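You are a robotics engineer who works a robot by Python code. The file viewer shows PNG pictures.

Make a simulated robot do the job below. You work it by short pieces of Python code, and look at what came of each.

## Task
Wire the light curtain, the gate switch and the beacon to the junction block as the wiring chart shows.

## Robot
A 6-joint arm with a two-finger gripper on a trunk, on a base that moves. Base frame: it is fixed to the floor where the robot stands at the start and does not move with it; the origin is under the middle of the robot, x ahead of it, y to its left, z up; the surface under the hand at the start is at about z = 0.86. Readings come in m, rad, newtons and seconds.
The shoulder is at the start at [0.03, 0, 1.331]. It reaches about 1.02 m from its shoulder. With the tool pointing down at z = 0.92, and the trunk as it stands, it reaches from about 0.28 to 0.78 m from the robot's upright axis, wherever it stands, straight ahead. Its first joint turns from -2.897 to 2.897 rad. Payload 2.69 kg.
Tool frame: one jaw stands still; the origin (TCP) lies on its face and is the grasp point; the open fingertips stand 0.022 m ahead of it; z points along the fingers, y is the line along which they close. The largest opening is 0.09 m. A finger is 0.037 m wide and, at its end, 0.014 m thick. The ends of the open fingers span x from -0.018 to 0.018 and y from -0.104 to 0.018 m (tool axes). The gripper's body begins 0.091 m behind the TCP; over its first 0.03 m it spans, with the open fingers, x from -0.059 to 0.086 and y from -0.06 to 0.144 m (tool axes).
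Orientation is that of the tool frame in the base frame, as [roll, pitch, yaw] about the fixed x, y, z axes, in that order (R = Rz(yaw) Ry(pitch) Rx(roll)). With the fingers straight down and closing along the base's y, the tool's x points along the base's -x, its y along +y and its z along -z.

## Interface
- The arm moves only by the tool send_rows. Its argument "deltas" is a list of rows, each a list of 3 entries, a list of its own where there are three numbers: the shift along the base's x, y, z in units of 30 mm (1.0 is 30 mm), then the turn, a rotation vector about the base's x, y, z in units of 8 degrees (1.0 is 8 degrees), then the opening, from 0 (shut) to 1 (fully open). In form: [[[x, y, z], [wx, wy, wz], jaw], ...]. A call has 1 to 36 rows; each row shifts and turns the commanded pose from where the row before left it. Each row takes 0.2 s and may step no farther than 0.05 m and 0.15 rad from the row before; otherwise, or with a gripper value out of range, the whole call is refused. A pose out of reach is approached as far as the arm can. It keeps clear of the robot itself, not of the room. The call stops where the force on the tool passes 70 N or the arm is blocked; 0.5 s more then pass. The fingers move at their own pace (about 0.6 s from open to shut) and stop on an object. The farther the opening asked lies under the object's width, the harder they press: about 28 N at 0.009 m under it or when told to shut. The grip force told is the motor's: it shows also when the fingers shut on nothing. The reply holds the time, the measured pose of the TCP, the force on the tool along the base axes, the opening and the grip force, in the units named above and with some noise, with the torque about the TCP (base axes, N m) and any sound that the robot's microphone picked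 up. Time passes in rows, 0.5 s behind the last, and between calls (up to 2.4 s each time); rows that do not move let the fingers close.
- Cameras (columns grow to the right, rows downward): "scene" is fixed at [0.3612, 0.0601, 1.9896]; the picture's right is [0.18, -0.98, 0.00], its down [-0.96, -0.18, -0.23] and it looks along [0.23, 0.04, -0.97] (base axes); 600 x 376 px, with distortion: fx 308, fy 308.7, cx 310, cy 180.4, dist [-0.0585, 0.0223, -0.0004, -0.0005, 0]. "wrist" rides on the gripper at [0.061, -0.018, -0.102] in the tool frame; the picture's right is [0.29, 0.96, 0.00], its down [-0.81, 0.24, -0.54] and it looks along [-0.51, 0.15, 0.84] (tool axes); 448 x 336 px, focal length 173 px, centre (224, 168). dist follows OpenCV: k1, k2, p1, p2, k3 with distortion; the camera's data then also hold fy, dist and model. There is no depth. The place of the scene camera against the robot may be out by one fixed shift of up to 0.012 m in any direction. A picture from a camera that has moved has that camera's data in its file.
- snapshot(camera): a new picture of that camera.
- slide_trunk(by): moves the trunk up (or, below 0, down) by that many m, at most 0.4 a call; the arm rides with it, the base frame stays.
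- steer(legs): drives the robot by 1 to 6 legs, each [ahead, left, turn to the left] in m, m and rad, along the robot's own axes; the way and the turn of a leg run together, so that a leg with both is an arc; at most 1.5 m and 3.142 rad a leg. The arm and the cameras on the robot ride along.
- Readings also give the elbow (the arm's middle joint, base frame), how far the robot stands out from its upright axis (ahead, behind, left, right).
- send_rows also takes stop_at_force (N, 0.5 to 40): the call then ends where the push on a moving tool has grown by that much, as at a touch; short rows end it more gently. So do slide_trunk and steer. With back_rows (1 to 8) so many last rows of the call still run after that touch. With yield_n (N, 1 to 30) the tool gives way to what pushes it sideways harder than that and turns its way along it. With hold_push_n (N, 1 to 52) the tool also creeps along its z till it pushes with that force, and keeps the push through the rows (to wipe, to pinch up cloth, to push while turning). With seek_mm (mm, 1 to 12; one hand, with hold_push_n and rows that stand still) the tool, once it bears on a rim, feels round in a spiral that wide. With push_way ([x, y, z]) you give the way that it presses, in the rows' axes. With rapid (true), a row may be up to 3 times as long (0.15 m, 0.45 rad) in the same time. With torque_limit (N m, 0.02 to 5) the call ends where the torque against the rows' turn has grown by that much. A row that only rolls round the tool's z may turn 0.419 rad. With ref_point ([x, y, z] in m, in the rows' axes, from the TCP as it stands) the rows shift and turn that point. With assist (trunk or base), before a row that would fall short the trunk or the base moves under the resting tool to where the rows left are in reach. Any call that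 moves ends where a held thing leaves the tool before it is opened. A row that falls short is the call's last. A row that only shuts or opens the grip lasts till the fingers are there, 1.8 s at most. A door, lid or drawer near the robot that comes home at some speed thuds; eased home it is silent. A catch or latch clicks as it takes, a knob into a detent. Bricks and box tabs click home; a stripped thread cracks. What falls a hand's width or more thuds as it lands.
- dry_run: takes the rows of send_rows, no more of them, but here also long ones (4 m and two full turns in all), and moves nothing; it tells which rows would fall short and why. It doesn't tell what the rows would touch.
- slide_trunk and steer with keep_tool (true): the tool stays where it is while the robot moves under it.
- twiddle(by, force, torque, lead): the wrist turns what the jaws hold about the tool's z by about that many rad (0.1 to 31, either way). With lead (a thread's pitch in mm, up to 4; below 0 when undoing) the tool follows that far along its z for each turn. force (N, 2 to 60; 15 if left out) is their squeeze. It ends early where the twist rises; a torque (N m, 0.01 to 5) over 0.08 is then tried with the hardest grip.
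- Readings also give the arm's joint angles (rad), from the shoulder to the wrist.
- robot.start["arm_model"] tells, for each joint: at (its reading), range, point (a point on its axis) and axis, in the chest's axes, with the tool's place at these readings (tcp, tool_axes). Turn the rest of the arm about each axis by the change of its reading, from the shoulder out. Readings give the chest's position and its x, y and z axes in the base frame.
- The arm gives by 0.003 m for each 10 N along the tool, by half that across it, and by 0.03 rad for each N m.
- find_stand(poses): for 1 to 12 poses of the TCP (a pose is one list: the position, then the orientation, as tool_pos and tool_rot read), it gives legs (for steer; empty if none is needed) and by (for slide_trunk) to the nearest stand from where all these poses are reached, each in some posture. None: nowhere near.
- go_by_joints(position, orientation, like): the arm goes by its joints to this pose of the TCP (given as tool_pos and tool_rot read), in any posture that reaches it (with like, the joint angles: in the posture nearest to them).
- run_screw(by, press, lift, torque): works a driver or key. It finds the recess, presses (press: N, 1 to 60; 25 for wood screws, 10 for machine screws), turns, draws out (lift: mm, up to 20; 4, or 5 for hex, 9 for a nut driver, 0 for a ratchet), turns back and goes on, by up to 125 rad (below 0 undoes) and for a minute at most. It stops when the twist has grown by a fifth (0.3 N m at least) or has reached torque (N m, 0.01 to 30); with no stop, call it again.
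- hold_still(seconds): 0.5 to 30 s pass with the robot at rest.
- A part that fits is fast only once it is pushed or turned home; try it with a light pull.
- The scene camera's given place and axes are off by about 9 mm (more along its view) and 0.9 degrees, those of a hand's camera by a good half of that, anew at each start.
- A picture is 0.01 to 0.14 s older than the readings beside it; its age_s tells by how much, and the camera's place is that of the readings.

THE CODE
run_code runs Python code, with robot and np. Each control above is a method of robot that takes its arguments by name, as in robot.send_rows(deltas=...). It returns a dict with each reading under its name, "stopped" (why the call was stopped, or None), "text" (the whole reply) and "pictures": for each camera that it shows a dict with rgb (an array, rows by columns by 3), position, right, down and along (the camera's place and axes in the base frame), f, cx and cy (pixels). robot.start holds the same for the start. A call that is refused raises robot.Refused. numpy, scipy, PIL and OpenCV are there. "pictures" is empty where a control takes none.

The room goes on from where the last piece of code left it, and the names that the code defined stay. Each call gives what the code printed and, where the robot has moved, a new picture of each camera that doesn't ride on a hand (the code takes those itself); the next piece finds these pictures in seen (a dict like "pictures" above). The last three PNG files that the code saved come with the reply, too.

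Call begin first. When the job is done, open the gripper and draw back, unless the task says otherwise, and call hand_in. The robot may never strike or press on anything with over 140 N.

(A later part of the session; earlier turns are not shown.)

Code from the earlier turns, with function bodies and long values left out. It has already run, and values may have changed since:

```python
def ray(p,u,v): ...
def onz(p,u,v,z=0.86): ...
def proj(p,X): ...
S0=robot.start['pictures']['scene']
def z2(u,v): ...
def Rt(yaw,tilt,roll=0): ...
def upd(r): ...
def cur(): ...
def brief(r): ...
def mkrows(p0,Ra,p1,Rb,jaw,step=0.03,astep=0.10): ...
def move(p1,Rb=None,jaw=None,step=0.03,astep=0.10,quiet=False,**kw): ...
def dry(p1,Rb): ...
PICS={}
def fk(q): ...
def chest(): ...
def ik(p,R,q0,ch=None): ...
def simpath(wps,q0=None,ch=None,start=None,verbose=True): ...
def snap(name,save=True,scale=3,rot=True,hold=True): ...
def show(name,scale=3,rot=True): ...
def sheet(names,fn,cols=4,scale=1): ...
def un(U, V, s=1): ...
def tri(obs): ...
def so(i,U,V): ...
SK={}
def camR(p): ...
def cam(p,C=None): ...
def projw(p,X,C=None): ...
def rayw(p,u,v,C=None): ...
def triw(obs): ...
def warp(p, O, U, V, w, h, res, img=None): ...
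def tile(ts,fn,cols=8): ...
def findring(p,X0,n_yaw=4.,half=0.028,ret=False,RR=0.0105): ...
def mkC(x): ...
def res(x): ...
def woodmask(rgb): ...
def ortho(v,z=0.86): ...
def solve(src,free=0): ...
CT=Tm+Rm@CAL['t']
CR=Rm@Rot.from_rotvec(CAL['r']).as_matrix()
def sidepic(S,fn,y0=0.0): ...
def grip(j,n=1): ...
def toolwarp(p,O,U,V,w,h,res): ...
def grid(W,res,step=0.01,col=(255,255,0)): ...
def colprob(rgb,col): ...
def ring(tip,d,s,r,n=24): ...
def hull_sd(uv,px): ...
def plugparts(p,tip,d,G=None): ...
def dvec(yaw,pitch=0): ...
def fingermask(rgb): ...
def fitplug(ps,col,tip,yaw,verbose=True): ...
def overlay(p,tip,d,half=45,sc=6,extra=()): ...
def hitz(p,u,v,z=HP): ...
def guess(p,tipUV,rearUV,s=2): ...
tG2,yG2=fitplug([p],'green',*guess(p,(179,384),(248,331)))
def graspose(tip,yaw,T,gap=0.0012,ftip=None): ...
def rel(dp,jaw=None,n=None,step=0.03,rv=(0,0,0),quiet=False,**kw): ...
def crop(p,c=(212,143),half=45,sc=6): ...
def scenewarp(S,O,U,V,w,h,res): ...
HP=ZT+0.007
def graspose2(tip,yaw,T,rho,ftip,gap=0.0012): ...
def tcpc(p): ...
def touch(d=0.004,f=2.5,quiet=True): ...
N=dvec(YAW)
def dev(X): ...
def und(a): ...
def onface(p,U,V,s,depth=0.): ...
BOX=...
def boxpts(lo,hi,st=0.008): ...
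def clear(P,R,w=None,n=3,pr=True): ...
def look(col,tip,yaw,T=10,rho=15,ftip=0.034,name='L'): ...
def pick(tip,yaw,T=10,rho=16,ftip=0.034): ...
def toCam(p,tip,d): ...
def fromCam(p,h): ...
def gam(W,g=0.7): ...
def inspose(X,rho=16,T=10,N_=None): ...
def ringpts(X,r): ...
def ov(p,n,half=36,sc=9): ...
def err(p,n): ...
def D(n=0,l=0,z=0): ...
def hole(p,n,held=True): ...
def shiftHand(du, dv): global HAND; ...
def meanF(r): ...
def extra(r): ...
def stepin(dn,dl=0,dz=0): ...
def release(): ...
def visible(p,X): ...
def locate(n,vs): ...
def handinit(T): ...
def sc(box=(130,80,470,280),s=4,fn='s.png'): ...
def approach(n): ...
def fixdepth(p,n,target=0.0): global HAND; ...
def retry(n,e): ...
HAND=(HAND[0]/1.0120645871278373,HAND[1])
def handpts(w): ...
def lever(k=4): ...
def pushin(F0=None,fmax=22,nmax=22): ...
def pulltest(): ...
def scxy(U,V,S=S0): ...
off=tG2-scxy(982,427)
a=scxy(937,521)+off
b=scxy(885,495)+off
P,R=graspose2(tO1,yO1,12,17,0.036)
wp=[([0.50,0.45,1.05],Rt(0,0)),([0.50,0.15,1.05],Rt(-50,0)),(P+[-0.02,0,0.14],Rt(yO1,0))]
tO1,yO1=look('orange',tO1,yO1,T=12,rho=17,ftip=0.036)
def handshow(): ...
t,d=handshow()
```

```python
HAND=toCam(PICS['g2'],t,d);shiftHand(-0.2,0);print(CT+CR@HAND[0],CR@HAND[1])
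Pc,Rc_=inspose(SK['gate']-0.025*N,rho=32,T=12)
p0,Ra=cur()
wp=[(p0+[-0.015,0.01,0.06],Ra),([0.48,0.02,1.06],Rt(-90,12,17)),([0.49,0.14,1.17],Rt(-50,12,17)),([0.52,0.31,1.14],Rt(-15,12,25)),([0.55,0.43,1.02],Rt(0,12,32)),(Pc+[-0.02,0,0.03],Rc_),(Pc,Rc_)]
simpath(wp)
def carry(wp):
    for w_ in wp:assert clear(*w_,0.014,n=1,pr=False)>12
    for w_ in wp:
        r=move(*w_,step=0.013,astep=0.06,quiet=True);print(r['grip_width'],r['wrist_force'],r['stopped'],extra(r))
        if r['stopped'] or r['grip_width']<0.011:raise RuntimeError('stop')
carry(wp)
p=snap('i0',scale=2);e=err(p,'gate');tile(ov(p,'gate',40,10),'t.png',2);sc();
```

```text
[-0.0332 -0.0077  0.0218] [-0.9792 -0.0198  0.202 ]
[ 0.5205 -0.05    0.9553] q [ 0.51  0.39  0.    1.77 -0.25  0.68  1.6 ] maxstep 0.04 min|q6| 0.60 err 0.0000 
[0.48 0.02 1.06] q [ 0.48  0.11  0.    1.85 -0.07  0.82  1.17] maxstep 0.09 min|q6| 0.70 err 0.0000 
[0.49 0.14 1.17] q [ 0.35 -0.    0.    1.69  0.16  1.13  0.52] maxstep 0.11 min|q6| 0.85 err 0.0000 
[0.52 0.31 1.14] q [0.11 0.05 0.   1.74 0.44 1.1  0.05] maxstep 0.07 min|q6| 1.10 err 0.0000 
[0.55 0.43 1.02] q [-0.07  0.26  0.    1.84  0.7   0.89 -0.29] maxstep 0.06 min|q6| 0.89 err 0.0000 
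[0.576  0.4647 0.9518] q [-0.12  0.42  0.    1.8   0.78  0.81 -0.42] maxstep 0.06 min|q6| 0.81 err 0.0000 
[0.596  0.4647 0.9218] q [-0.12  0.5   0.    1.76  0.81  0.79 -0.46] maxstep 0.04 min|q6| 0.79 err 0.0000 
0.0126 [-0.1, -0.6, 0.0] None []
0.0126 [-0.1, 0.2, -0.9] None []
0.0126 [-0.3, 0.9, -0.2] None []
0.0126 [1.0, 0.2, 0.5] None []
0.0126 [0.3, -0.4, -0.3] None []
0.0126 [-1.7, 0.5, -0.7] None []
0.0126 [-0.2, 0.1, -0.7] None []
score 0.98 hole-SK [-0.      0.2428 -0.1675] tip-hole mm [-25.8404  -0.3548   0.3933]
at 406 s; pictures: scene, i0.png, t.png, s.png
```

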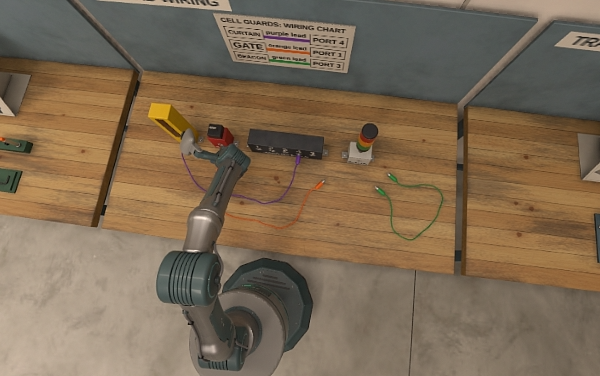

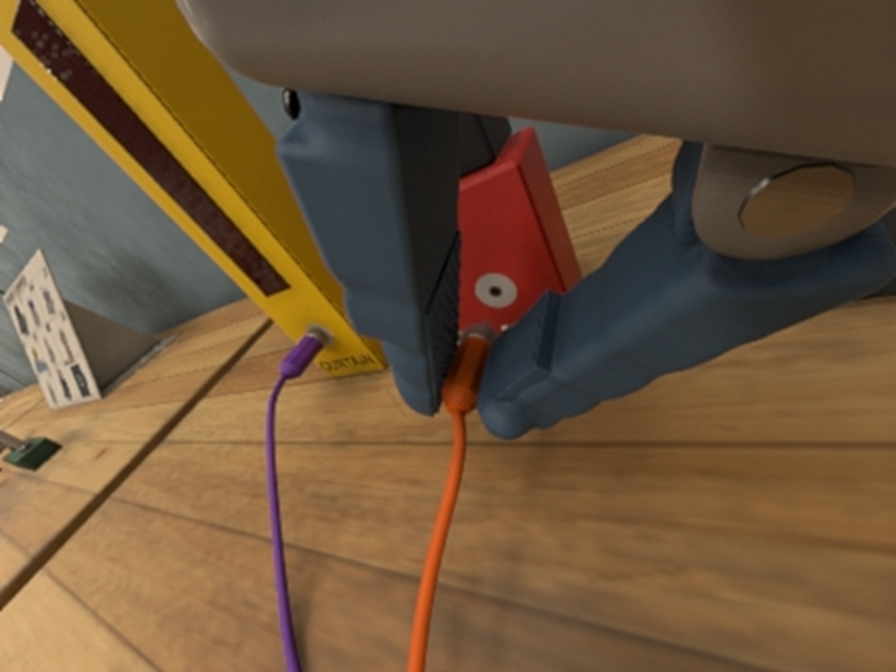

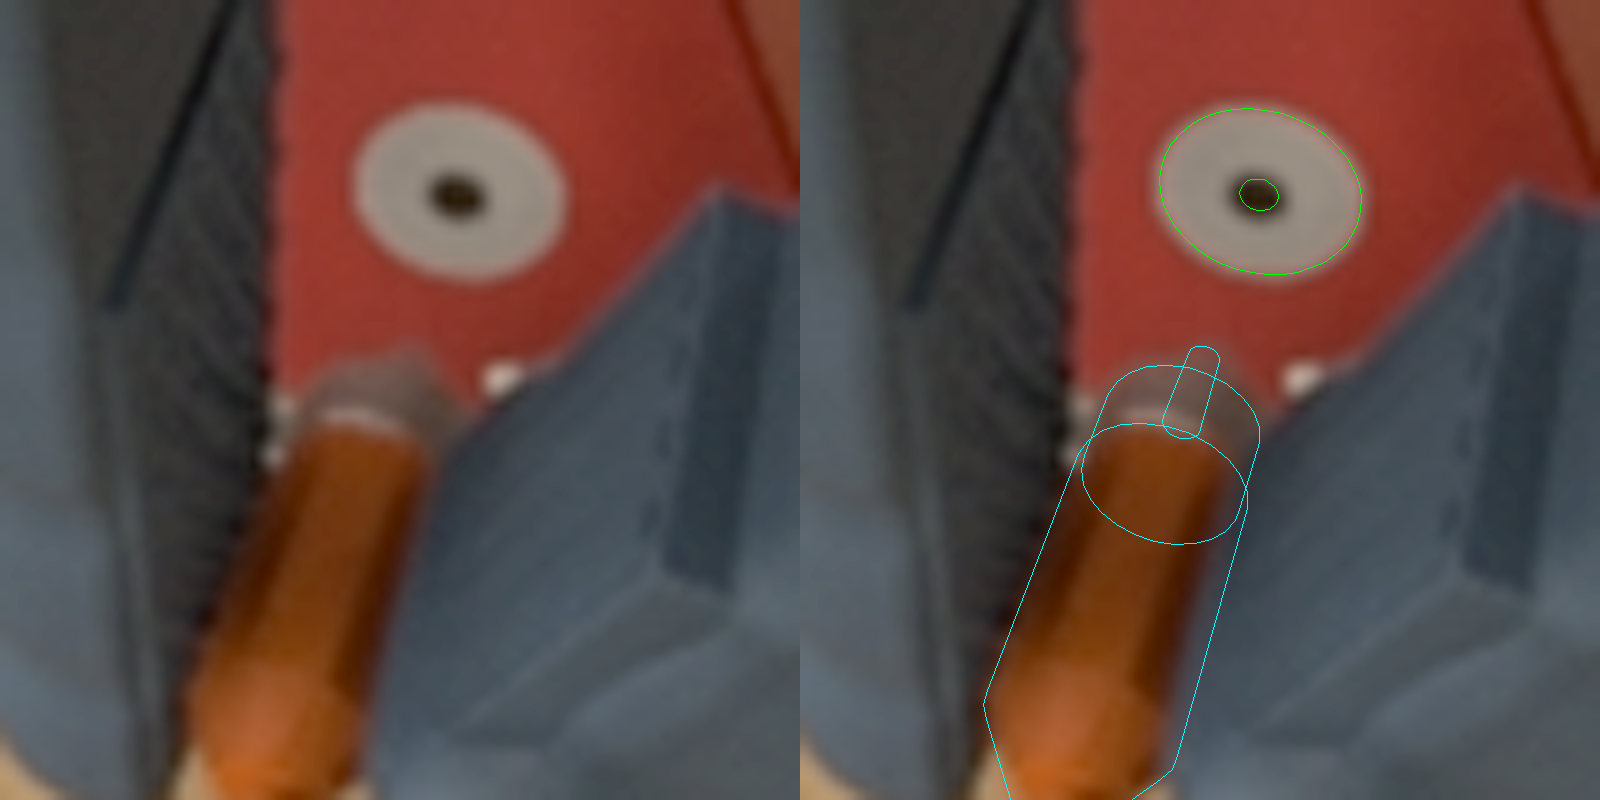

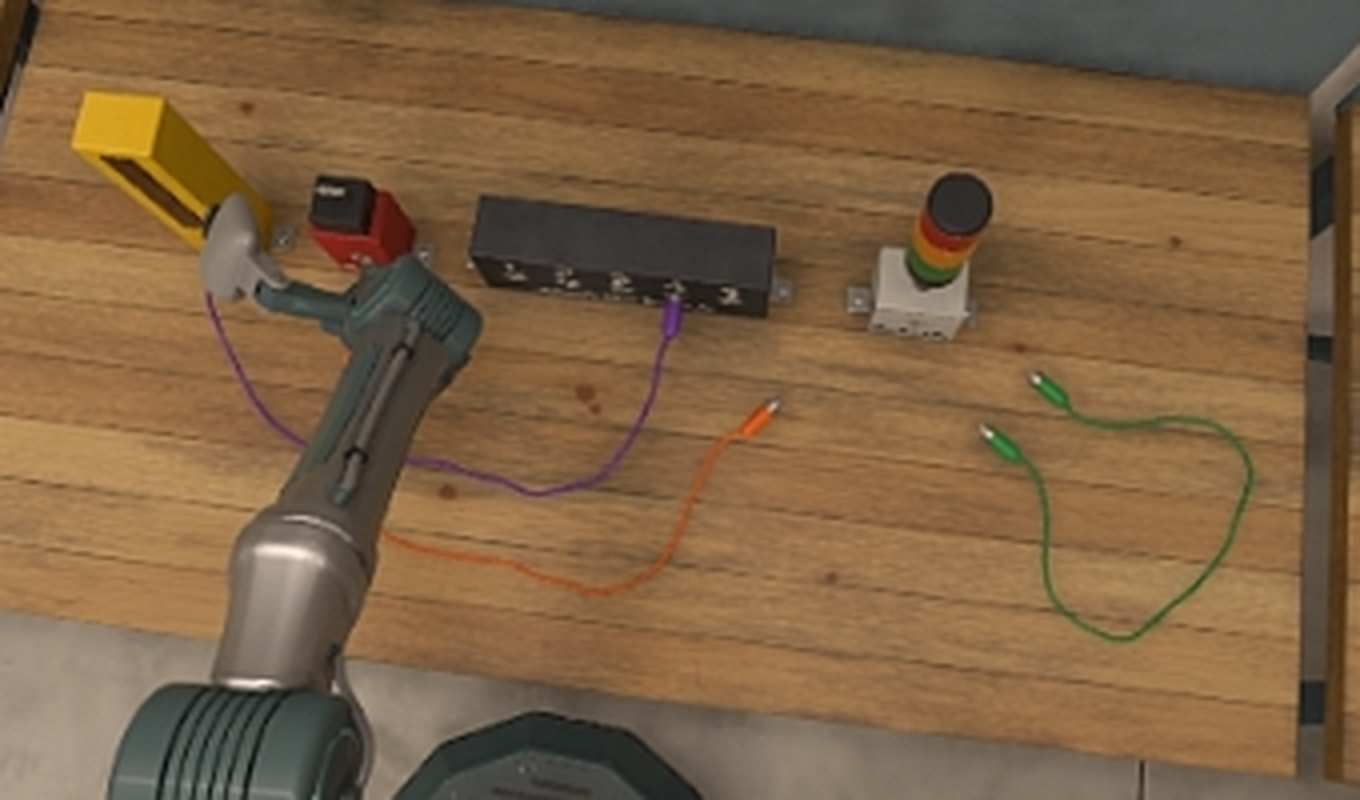

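```python
shiftHand(0.5,-0.2)
approach('gate');lever()
```

```text
score 0.98 hole-SK [-0.      0.2428 -0.1675] tip-hole mm [-25.5777  -0.7733   0.3098]
score 0.97 hole-SK [0.     0.4882 0.7155] tip-hole mm [-11.1873   0.1641  -0.5697]
score 0.95 hole-SK [ 0.     -0.8296 -2.6129] tip-hole mm [-5.2426 -0.1687  0.1517]
stopped in row 11: the force on the tool changed by as much as was asked; the commanded pose now lies on the row's line, as far along as the tool got
score 0.87 hole-SK [ 0.      1.361  -0.3841] tip-hole mm [2.8603 0.1519 0.1875]
[0.28 1.34 0.67]
F nlz [-0.84  1.75  1.59] T [ 0.0125 -0.035   0.07  ] T if at pin [ 0.0333 -0.0441  0.0664]
at 415 s; pictures: scene, t.png
```

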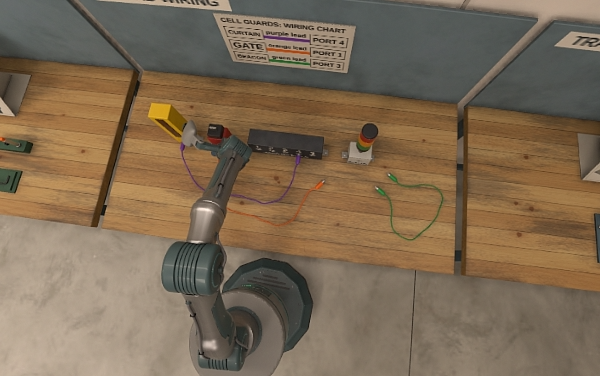

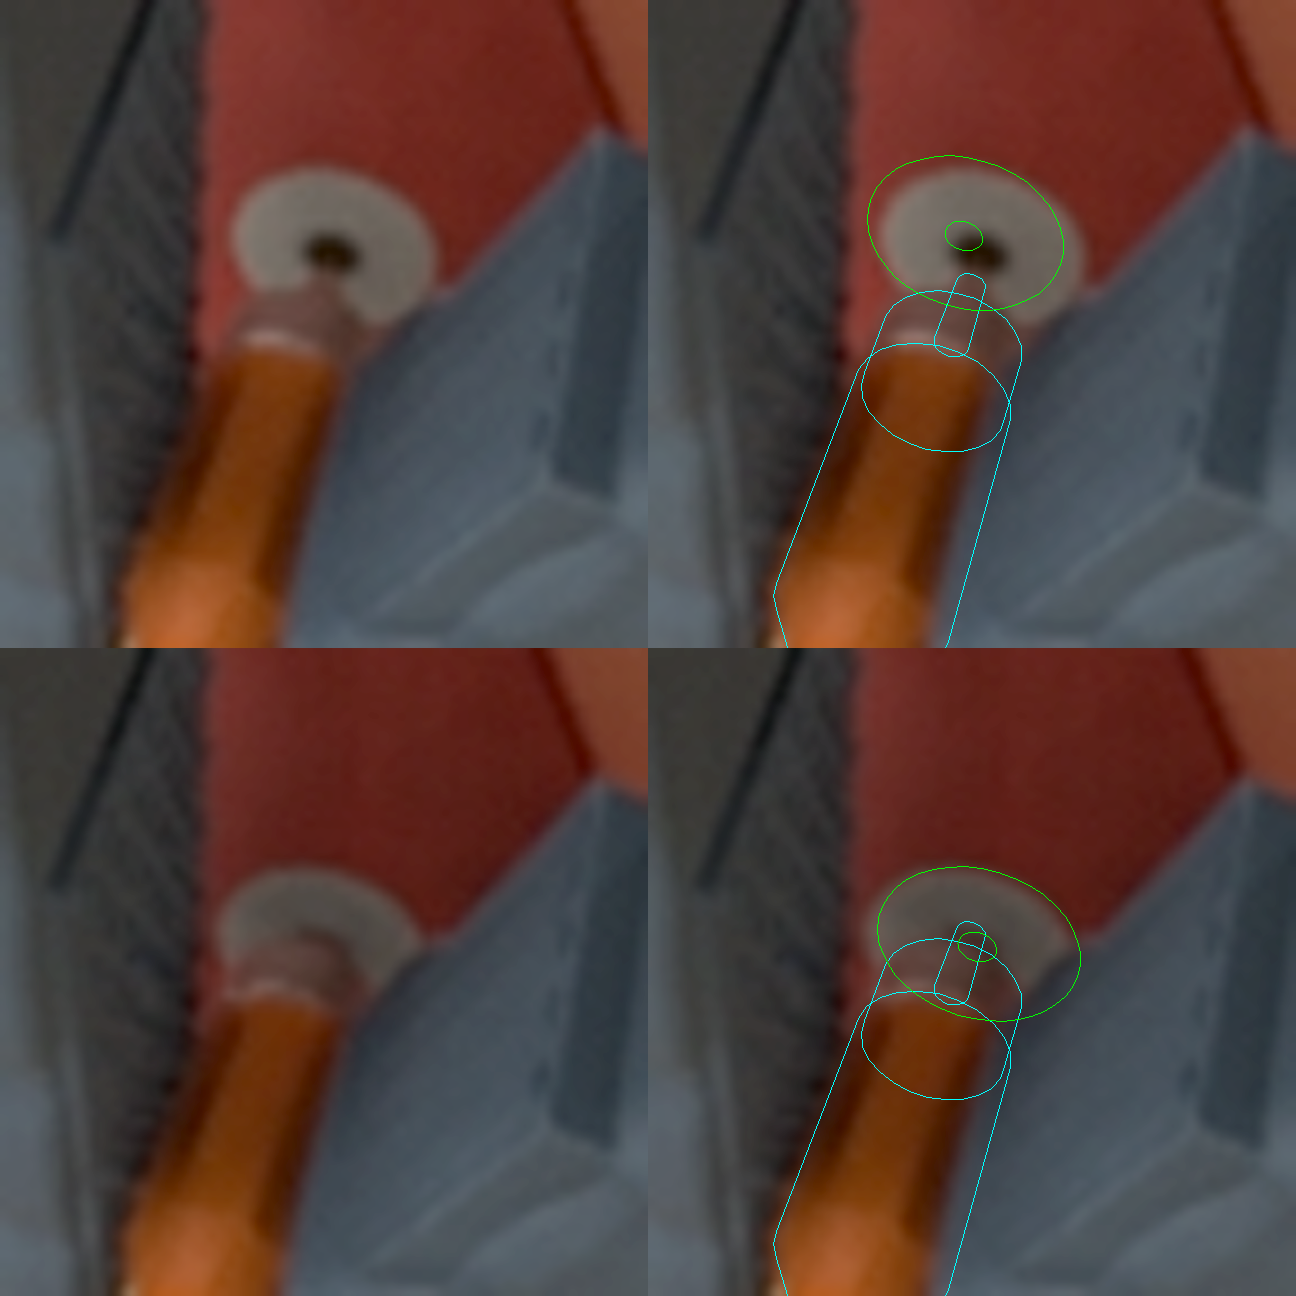

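```python
ok=pushin([0,1.7,1.6]);print(ok)
p=snap('i6',save=False);tile(ov(p,'gate'),'t.png',2);lever(2)
```

```text
tip n,l,z [  3.6 244.5 904.4] F n,l,z [-1.5  2.   1.6] w 0.0126 []
tip n,l,z [  3.9 244.5 904.4] F n,l,z [-5.  -0.2  2.5] w 0.0126 []
tip n,l,z [  4.7 244.2 904.1] F n,l,z [-4.7 -0.3  0.4] w 0.0126 []
tip n,l,z [  5.2 244.2 904.2] F n,l,z [-6.9 -0.8  0.7] w 0.0126 []
tip n,l,z [  6.3 244.6 905.9] F n,l,z [-7.6 -0.9 -0.8] w 0.0126 []
tip n,l,z [  5.8 244.8 905.9] F n,l,z [-9.4 -1.1  0.6] w 0.0126 []
tip n,l,z [  6.3 244.7 906. ] F n,l,z [-10.9  -1.4   0.9] w 0.0126 []
tip n,l,z [  9.3 244.4 905.1] F n,l,z [-8.6  0.3  0.8] w 0.0126 []
tip n,l,z [  9.2 245.1 905. ] F n,l,z [-8.9  1.2  0.5] w 0.0126 ['heard: snap']
tip n,l,z [ 10.9 245.7 905.2] F n,l,z [-9.1 -0.8  0.4] w 0.0126 []
tip n,l,z [ 11.2 245.8 905.2] F n,l,z [-10.2  -1.4  -1.3] w 0.0126 []
tip n,l,z [ 11.2 245.7 905.2] F n,l,z [-11.4   0.5   0.7] w 0.0126 []
tip n,l,z [ 11.1 245.8 905.1] F n,l,z [-16.7   0.4   1.4] w 0.0126 []
True
F nlz [-18.09   0.46   1.74] T [0.    0.195 0.06 ] T if at pin [-0.0044  0.2373  0.0449]
at 428 s; pictures: scene, t.png
```

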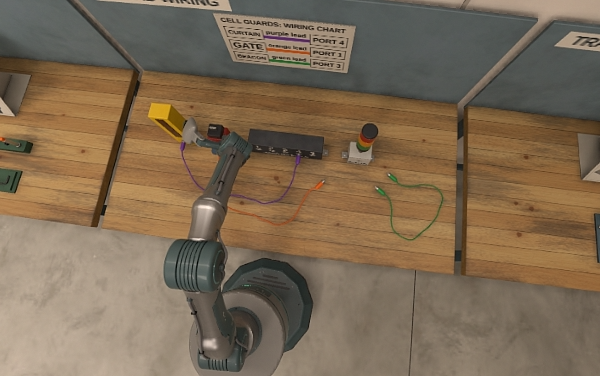

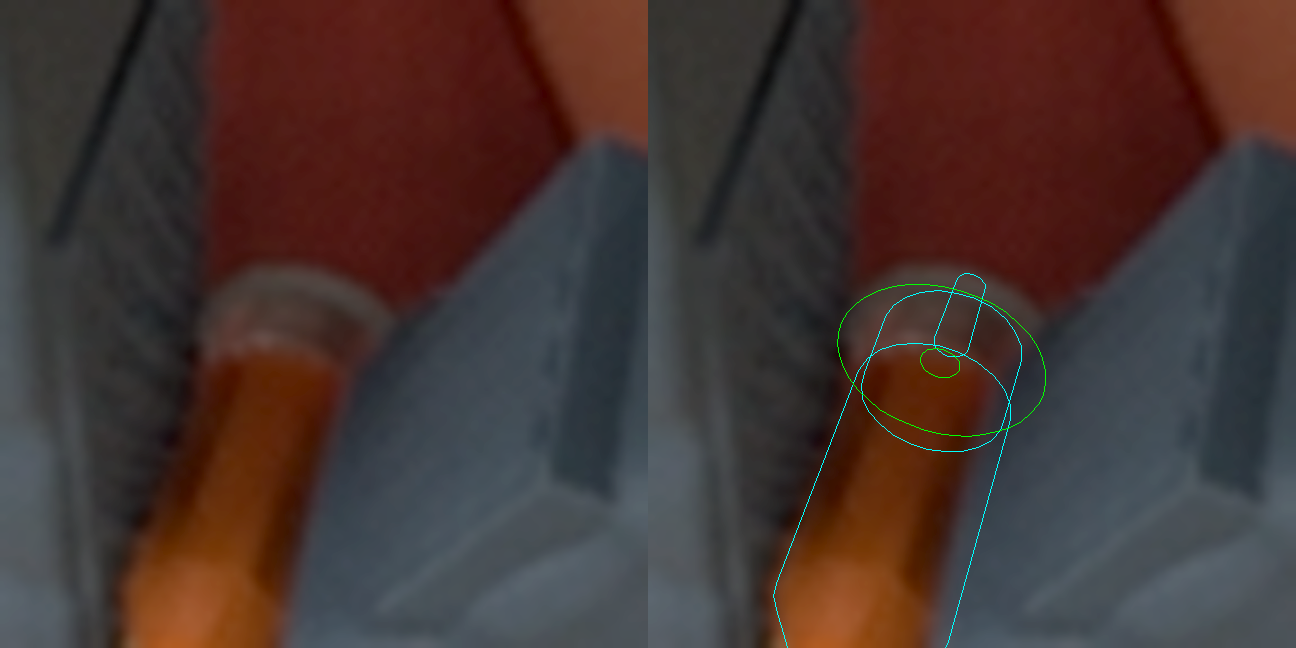

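```python
pulltest();release()
p0,R=cur();move(p0+[-0.05,-0.02,0.06],Rt(0,5,10),quiet=True,step=0.015,astep=0.06)
S=sc()
a=scxy(779,401)+off;b=scxy(742,433)+off;tO2=a*[1,1,0]+[0,0,HP];yO2=np.degrees(np.arctan2(*(a-b)[[1,0]]));print(tO2,yO2)
P,R=graspose2(tO2,yO2,12,17,0.036)
wp=[(P+[-0.02,0,0.14],Rt(yO2,0))]
simpath(wp+[(P,R)])
for w_ in wp+[(P,R)]:clear(*w_,0.03)
move(*wp[0],jaw=0.35,quiet=True)
tO2,yO2=look('orange',tO2,yO2,T=12,rho=17,ftip=0.036)
```

```text
tip n,l,z [ 11.2 245.7 905. ] F n,l,z [-13.2   0.9   1.4] w 0.0126 []
tip n,l,z [ 11.2 245.7 905. ] F n,l,z [-8.9  0.9 -0.9] w 0.0126 []
tip n,l,z [ 11.2 245.7 905.1] F n,l,z [-3.3  1.7 -1.4] w 0.0126 []
tip n,l,z [ 11.2 245.7 905.2] F n,l,z [-2.7 -0.3 -2.5] w 0.0126 []
tip n,l,z [ 11.2 245.6 905.6] F n,l,z [-0.6 -1.  -4.1] w 0.0126 []
tip n,l,z [ 11.2 245.6 905.6] F n,l,z [ 2.1 -0.9 -2.6] w 0.0126 []
tip n,l,z [ 11.2 245.6 905.7] F n,l,z [ 0.3  0.4 -2.3] w 0.0126 []
open 0.0252 [ 0.13 -0.11 -0.24] []
None []
[0.6064 0.0717 0.8677] -38.099486693286906
[0.5609 0.0975 1.0236] q [0.32 0.44 0.   1.46 0.   1.25 0.35] maxstep 0.05 min|q6| 1.08 err 0.0000 
[0.5809 0.0975 0.8836] q [ 0.39  0.49  0.    1.83  0.42  0.57 -0.02] maxstep 0.14 min|q6| 0.57 err 0.0000 
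[(107.2, 'fixed', 'block'), (113.1, 'tip', 'block'), (126.1, 'box', 'lamp')]
[(60.9, 'pod', 'block'), (69.3, 'fixed', 'block'), (76.6, 'tip', 'block')]
[(57.9, 'fixed', 'block'), (68.3, 'tip', 'block'), (79.6, 'pod', 'block')]
plug tip [0.608  0.0649] yaw -35.2 rms 0.088
[(69.6, 'fixed', 'block'), (76.5, 'tip', 'block'), (77.8, 'pod', 'block')]
plug tip [0.6065 0.0638] yaw -36.1 rms 0.142
plug tip [0.6071 0.0642] yaw -35.9 rms 0.156
at 449 s; pictures: scene, s.png, t.png, L1.png
```

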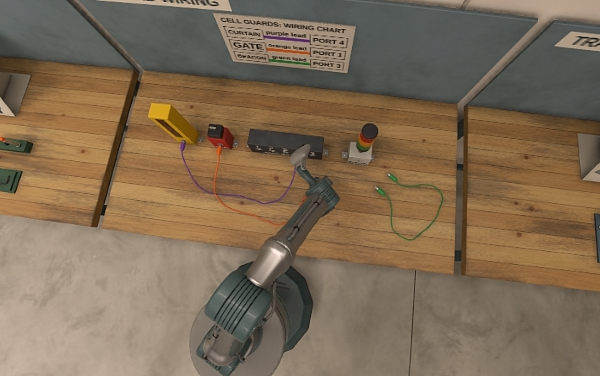

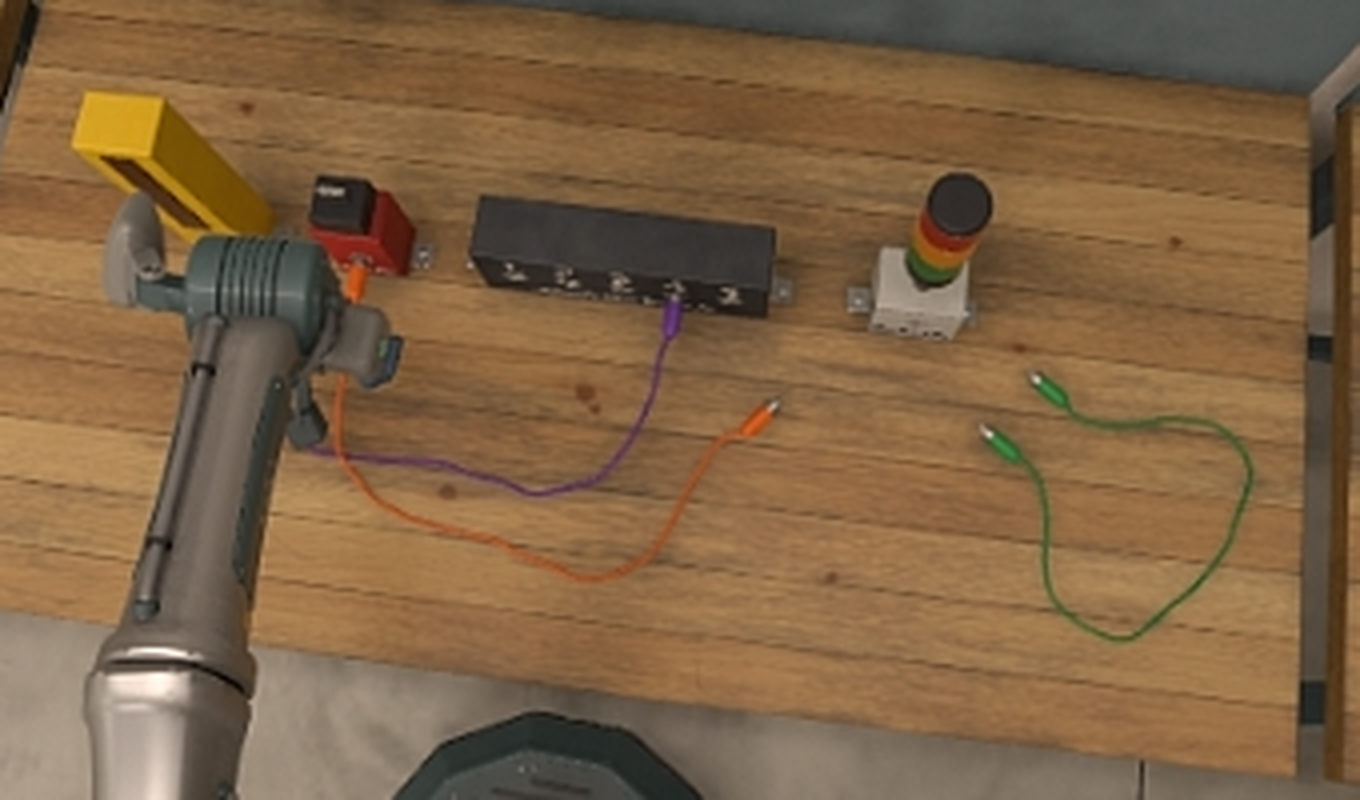

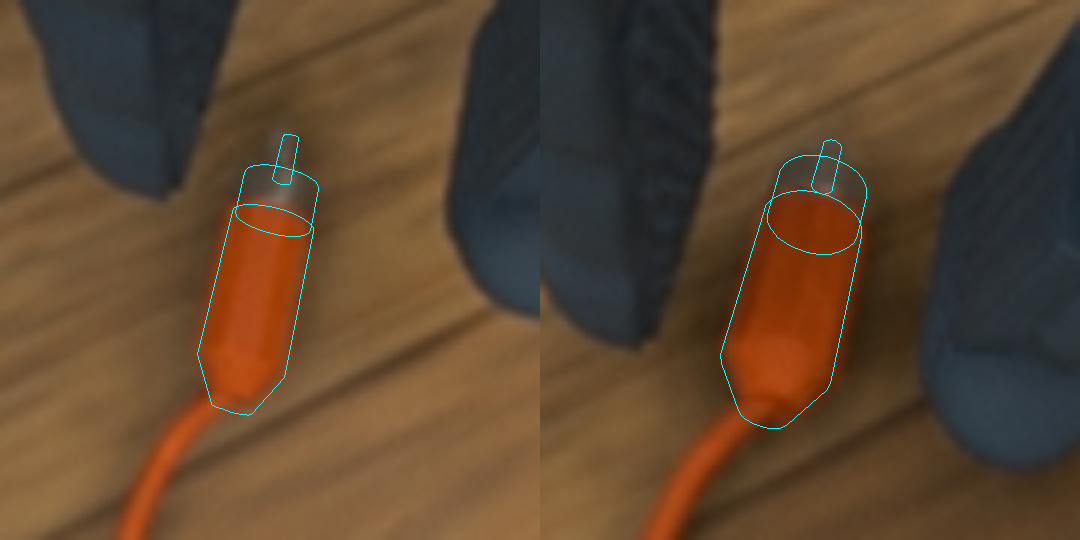

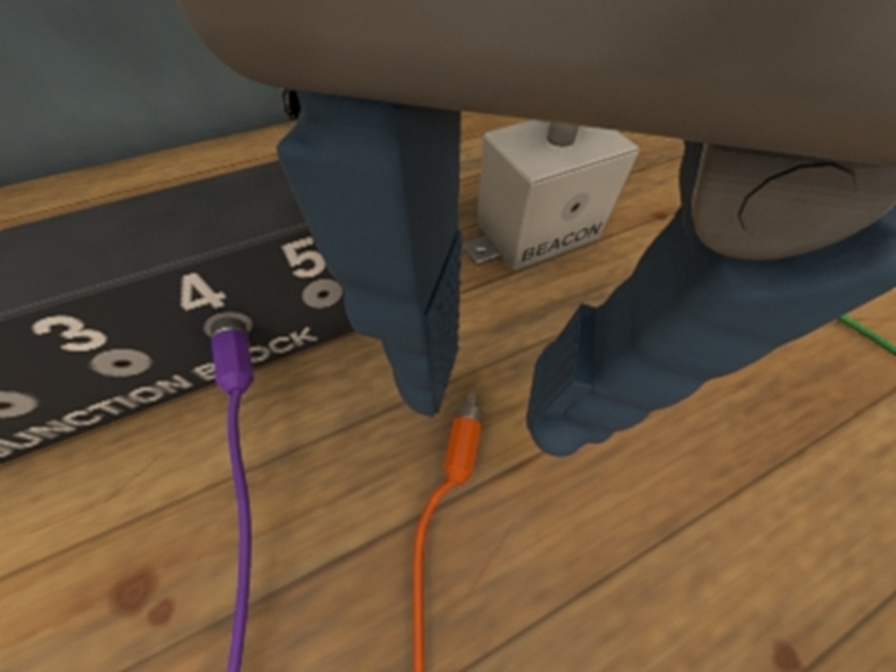

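```python
PICS['bv3']=PICS['L1'];PICS['bv4']=PICS['L2']
HAND0=HAND
pick(tO2,yO2,T=12,rho=17,ftip=0.036)
t,d=handshow()
```

```text
[(61.7, 'pod', 'block'), (70.2, 'fixed', 'block'), (77.2, 'tip', 'block')]
touch z 0.8861 F [0.9, -0.3, 0.4] w 0.0219 gf 0.0 stopped
touch z 0.8848 F [0.2, 0.7, 1.7] w 0.0158 gf 0.1 stopped
touch z 0.8847 F [0.2, 0.6, 2.3] w 0.014 gf 3.0 stopped
0.0132 12.5
0.0129 27.5 [1.9, 0.3, 1.9]
lifted 0.0129 28.4
at 464 s; pictures: scene, t.png, t2.png
```

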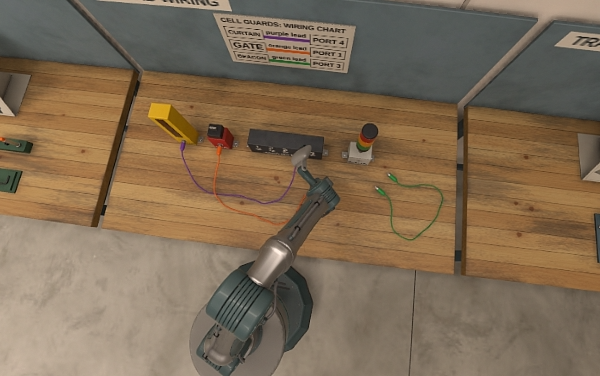

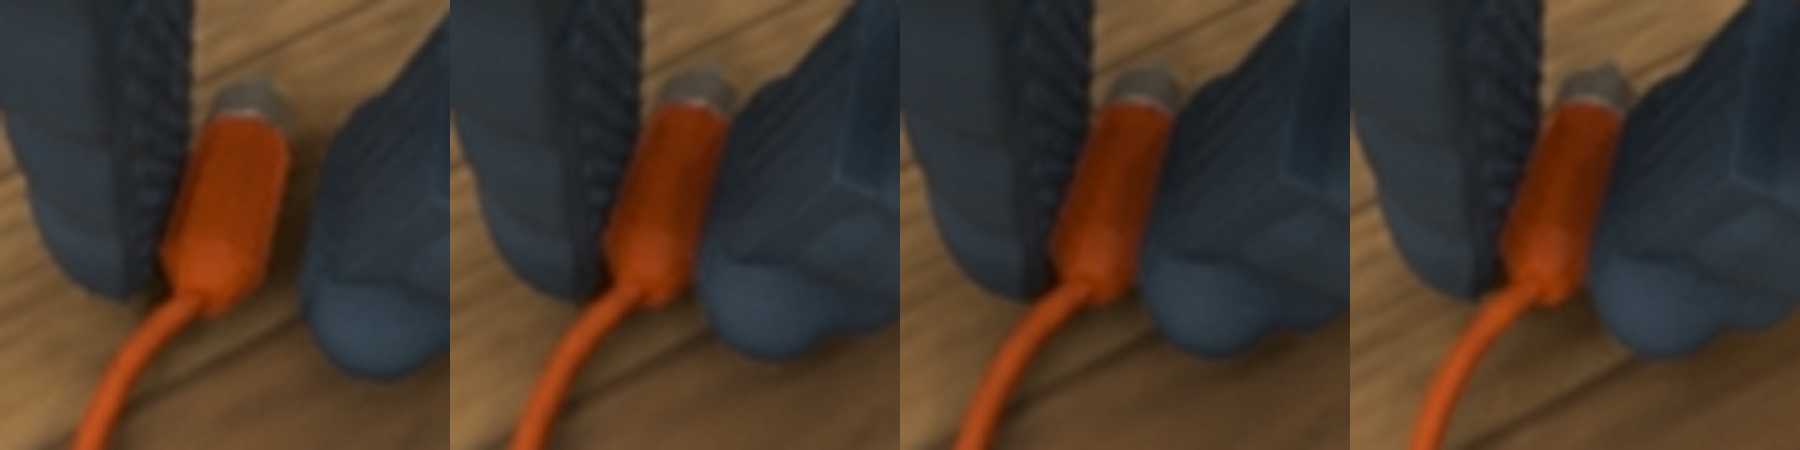

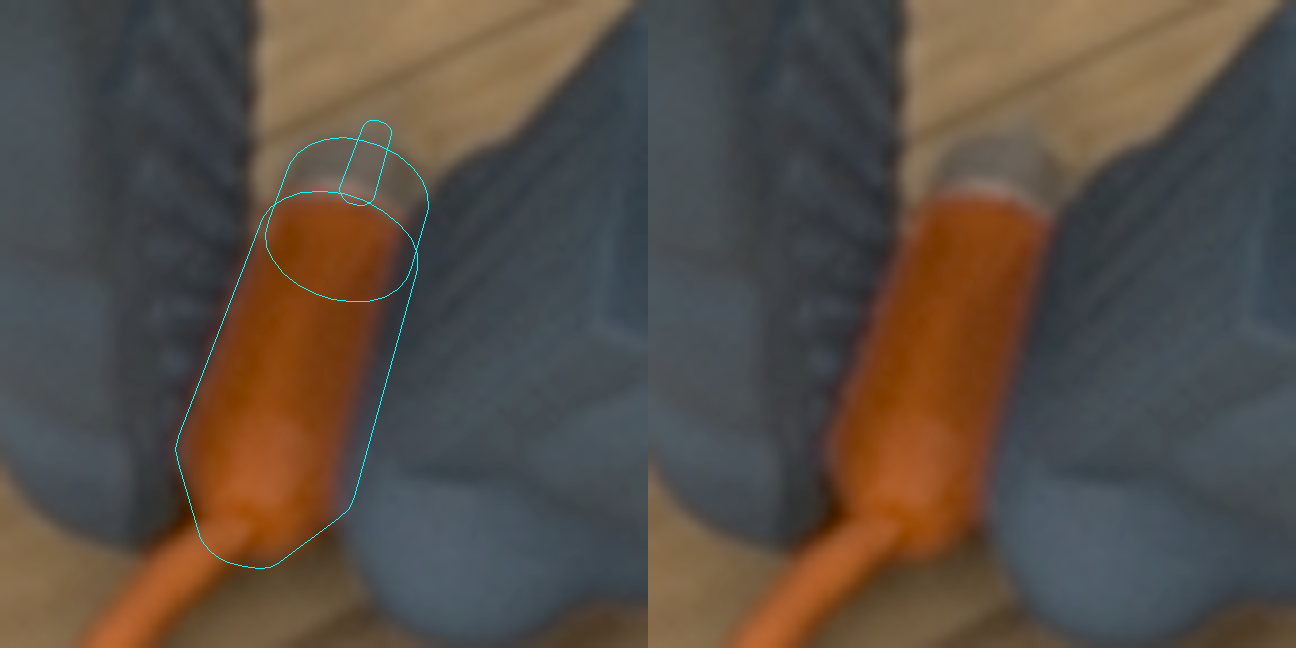

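```python
H=toCam(PICS['g2'],t,d);print(CT+CR@H[0],CR@H[1],'prev',CT+CR@HAND0[0])
HAND=(0.3*H[0]+0.7*HAND0[0],H[1])
Pc,Rc_=inspose(SK['p1']-0.025*N,rho=16,T=12)
p0,Ra=cur()
wp=[(p0+[-0.015,0.0,0.07],Ra),([0.55,0.16,1.04],Rt(-20,12,17)),([0.56,0.28,1.03],Rt(0,12,16)),(Pc+[-0.015,0,0.03],Rc_),(Pc,Rc_)]
simpath(wp);carry(wp)
p=snap('i0',scale=2);e=err(p,'p1');tile(ov(p,'p1',40,10),'t.png',2);sc();
```

```text
[-0.0319 -0.0083  0.0194] [-0.9792 -0.0198  0.2018] prev [-0.0335 -0.0081  0.0217]
[0.5644 0.0884 0.9658] q [0.43 0.36 0.   1.79 0.36 0.75 0.  ] maxstep 0.05 min|q6| 0.66 err 0.0000 
[0.55 0.16 1.04] q [ 0.34  0.23  0.    1.75  0.35  0.96 -0.13] maxstep 0.05 min|q6| 0.80 err 0.0000 
[0.56 0.28 1.03] q [ 0.12  0.26  0.    1.75  0.36  0.98 -0.26] maxstep 0.04 min|q6| 0.96 err 0.0000 
[0.59   0.3254 0.9512] q [ 0.03  0.41  0.    1.75  0.4   0.84 -0.33] maxstep 0.04 min|q6| 0.84 err 0.0000 
[0.605  0.3254 0.9212] q [ 0.03  0.47  0.    1.73  0.42  0.8  -0.36] maxstep 0.03 min|q6| 0.80 err 0.0000 
0.0129 [1.0, -0.4, 0.0] None []
0.0129 [-0.4, 0.3, -1.3] None []
0.0129 [-0.3, 0.5, 0.2] None []
0.0129 [-0.5, -0.9, 0.1] None []
0.0129 [0.2, -0.3, -0.6] None []
score 0.99 hole-SK [-0.     -0.6192 -0.9178] tip-hole mm [-26.5456  -0.199    0.8574]
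at 474 s; pictures: scene, i0.png, t.png, s.png
```

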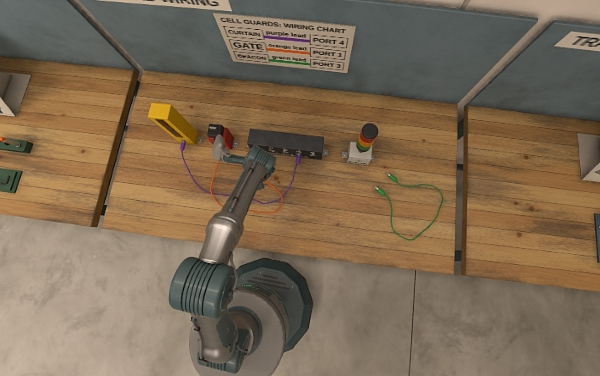

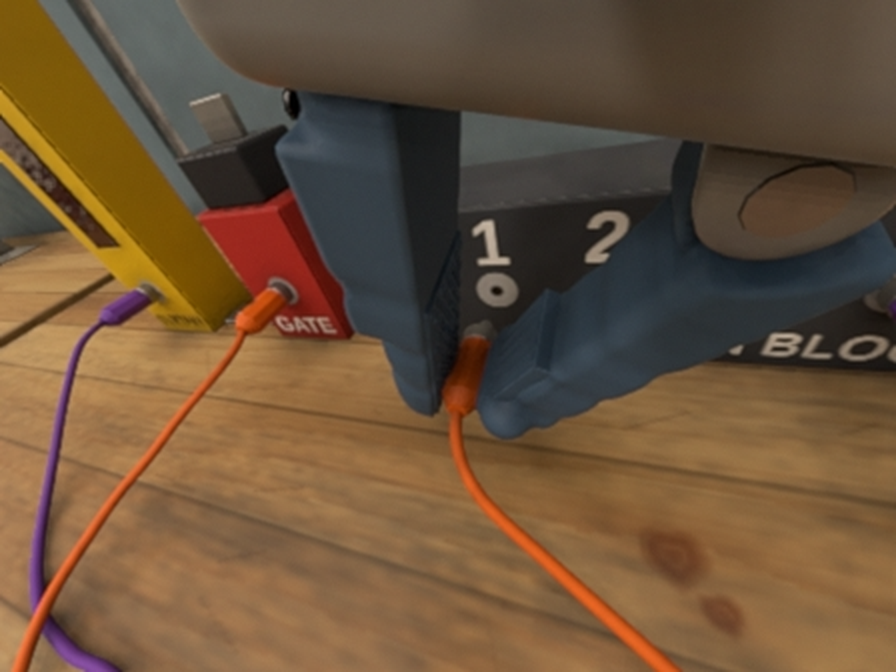

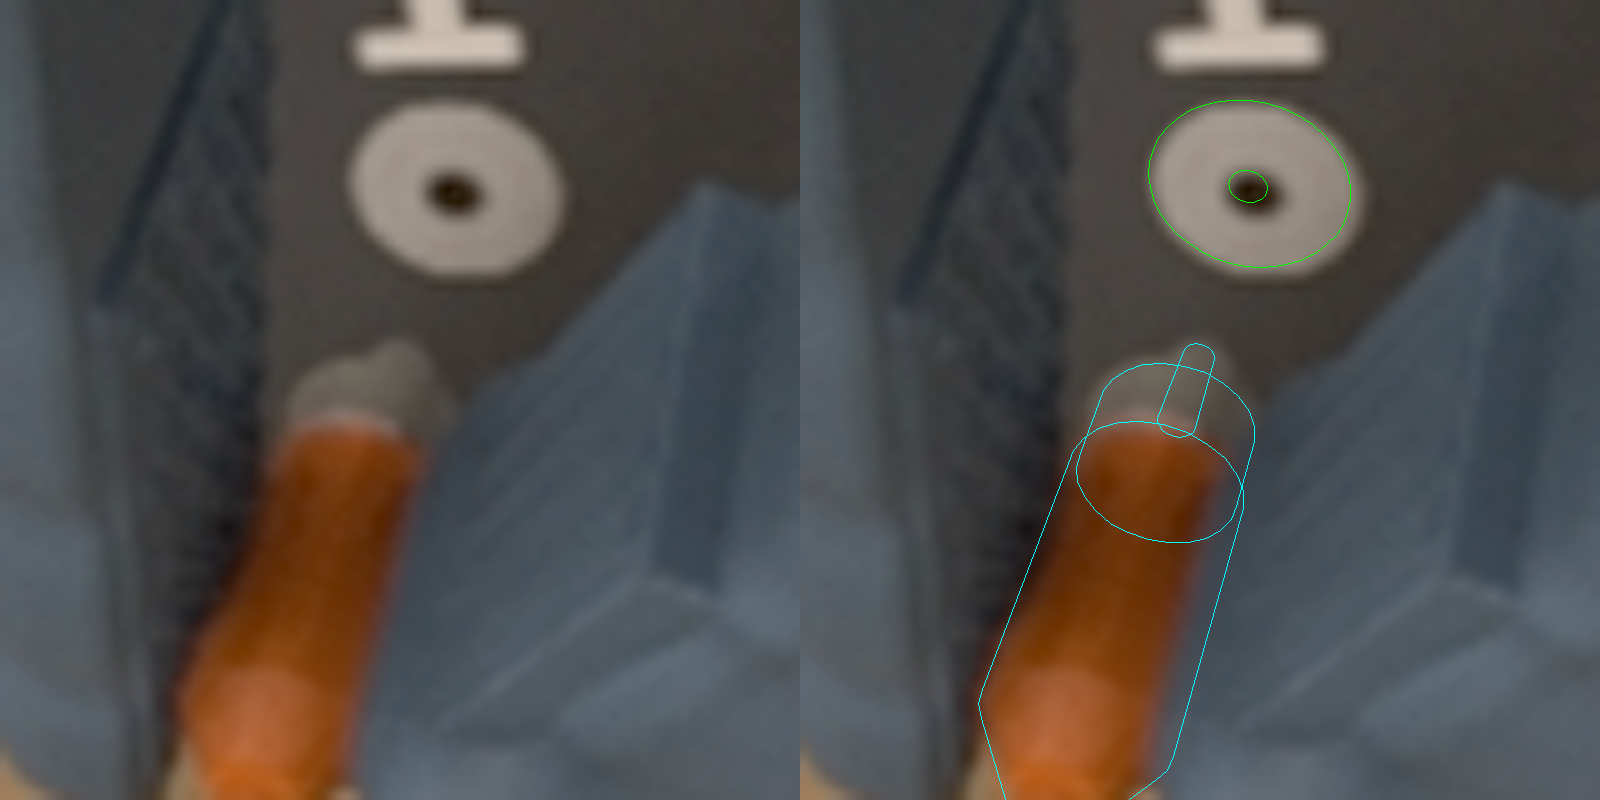

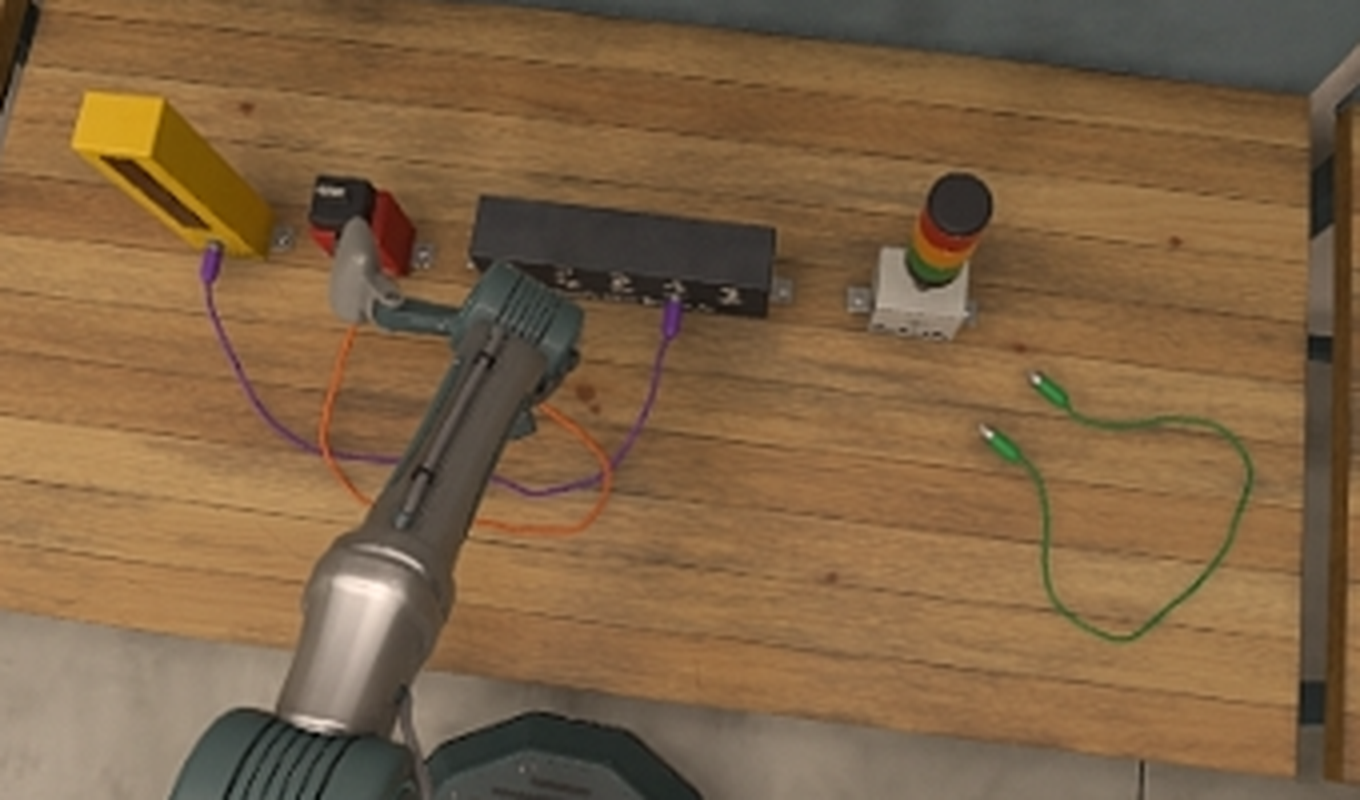

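```python
shiftHand(0.2,-0.3)
approach('p1');lever()
```

```text
score 0.99 hole-SK [-0.     -0.6192 -0.9178] tip-hole mm [-26.3024  -0.3591   1.0206]
score 0.98 hole-SK [-0.     -0.763   0.4607] tip-hole mm [-11.2098   0.7102   0.4806]
score 0.98 hole-SK [-0.     -0.7186 -0.0263] tip-hole mm [-3.3635 -0.3872 -0.1712]
stopped in row 10: the force on the tool changed by as much as was asked; the commanded pose now lies on the row's line, as far along as the tool got
score 0.97 hole-SK [-0.      0.75    0.6789] tip-hole mm [ 2.4084  0.6245 -0.1136]
[ 0.65  1.38 -1.41]
F nlz [ 0.64  0.97 -1.33] T [0.02   0.025  0.0375] T if at pin [0.0168 0.0405 0.0382]
at 483 s; pictures: scene, t.png
```

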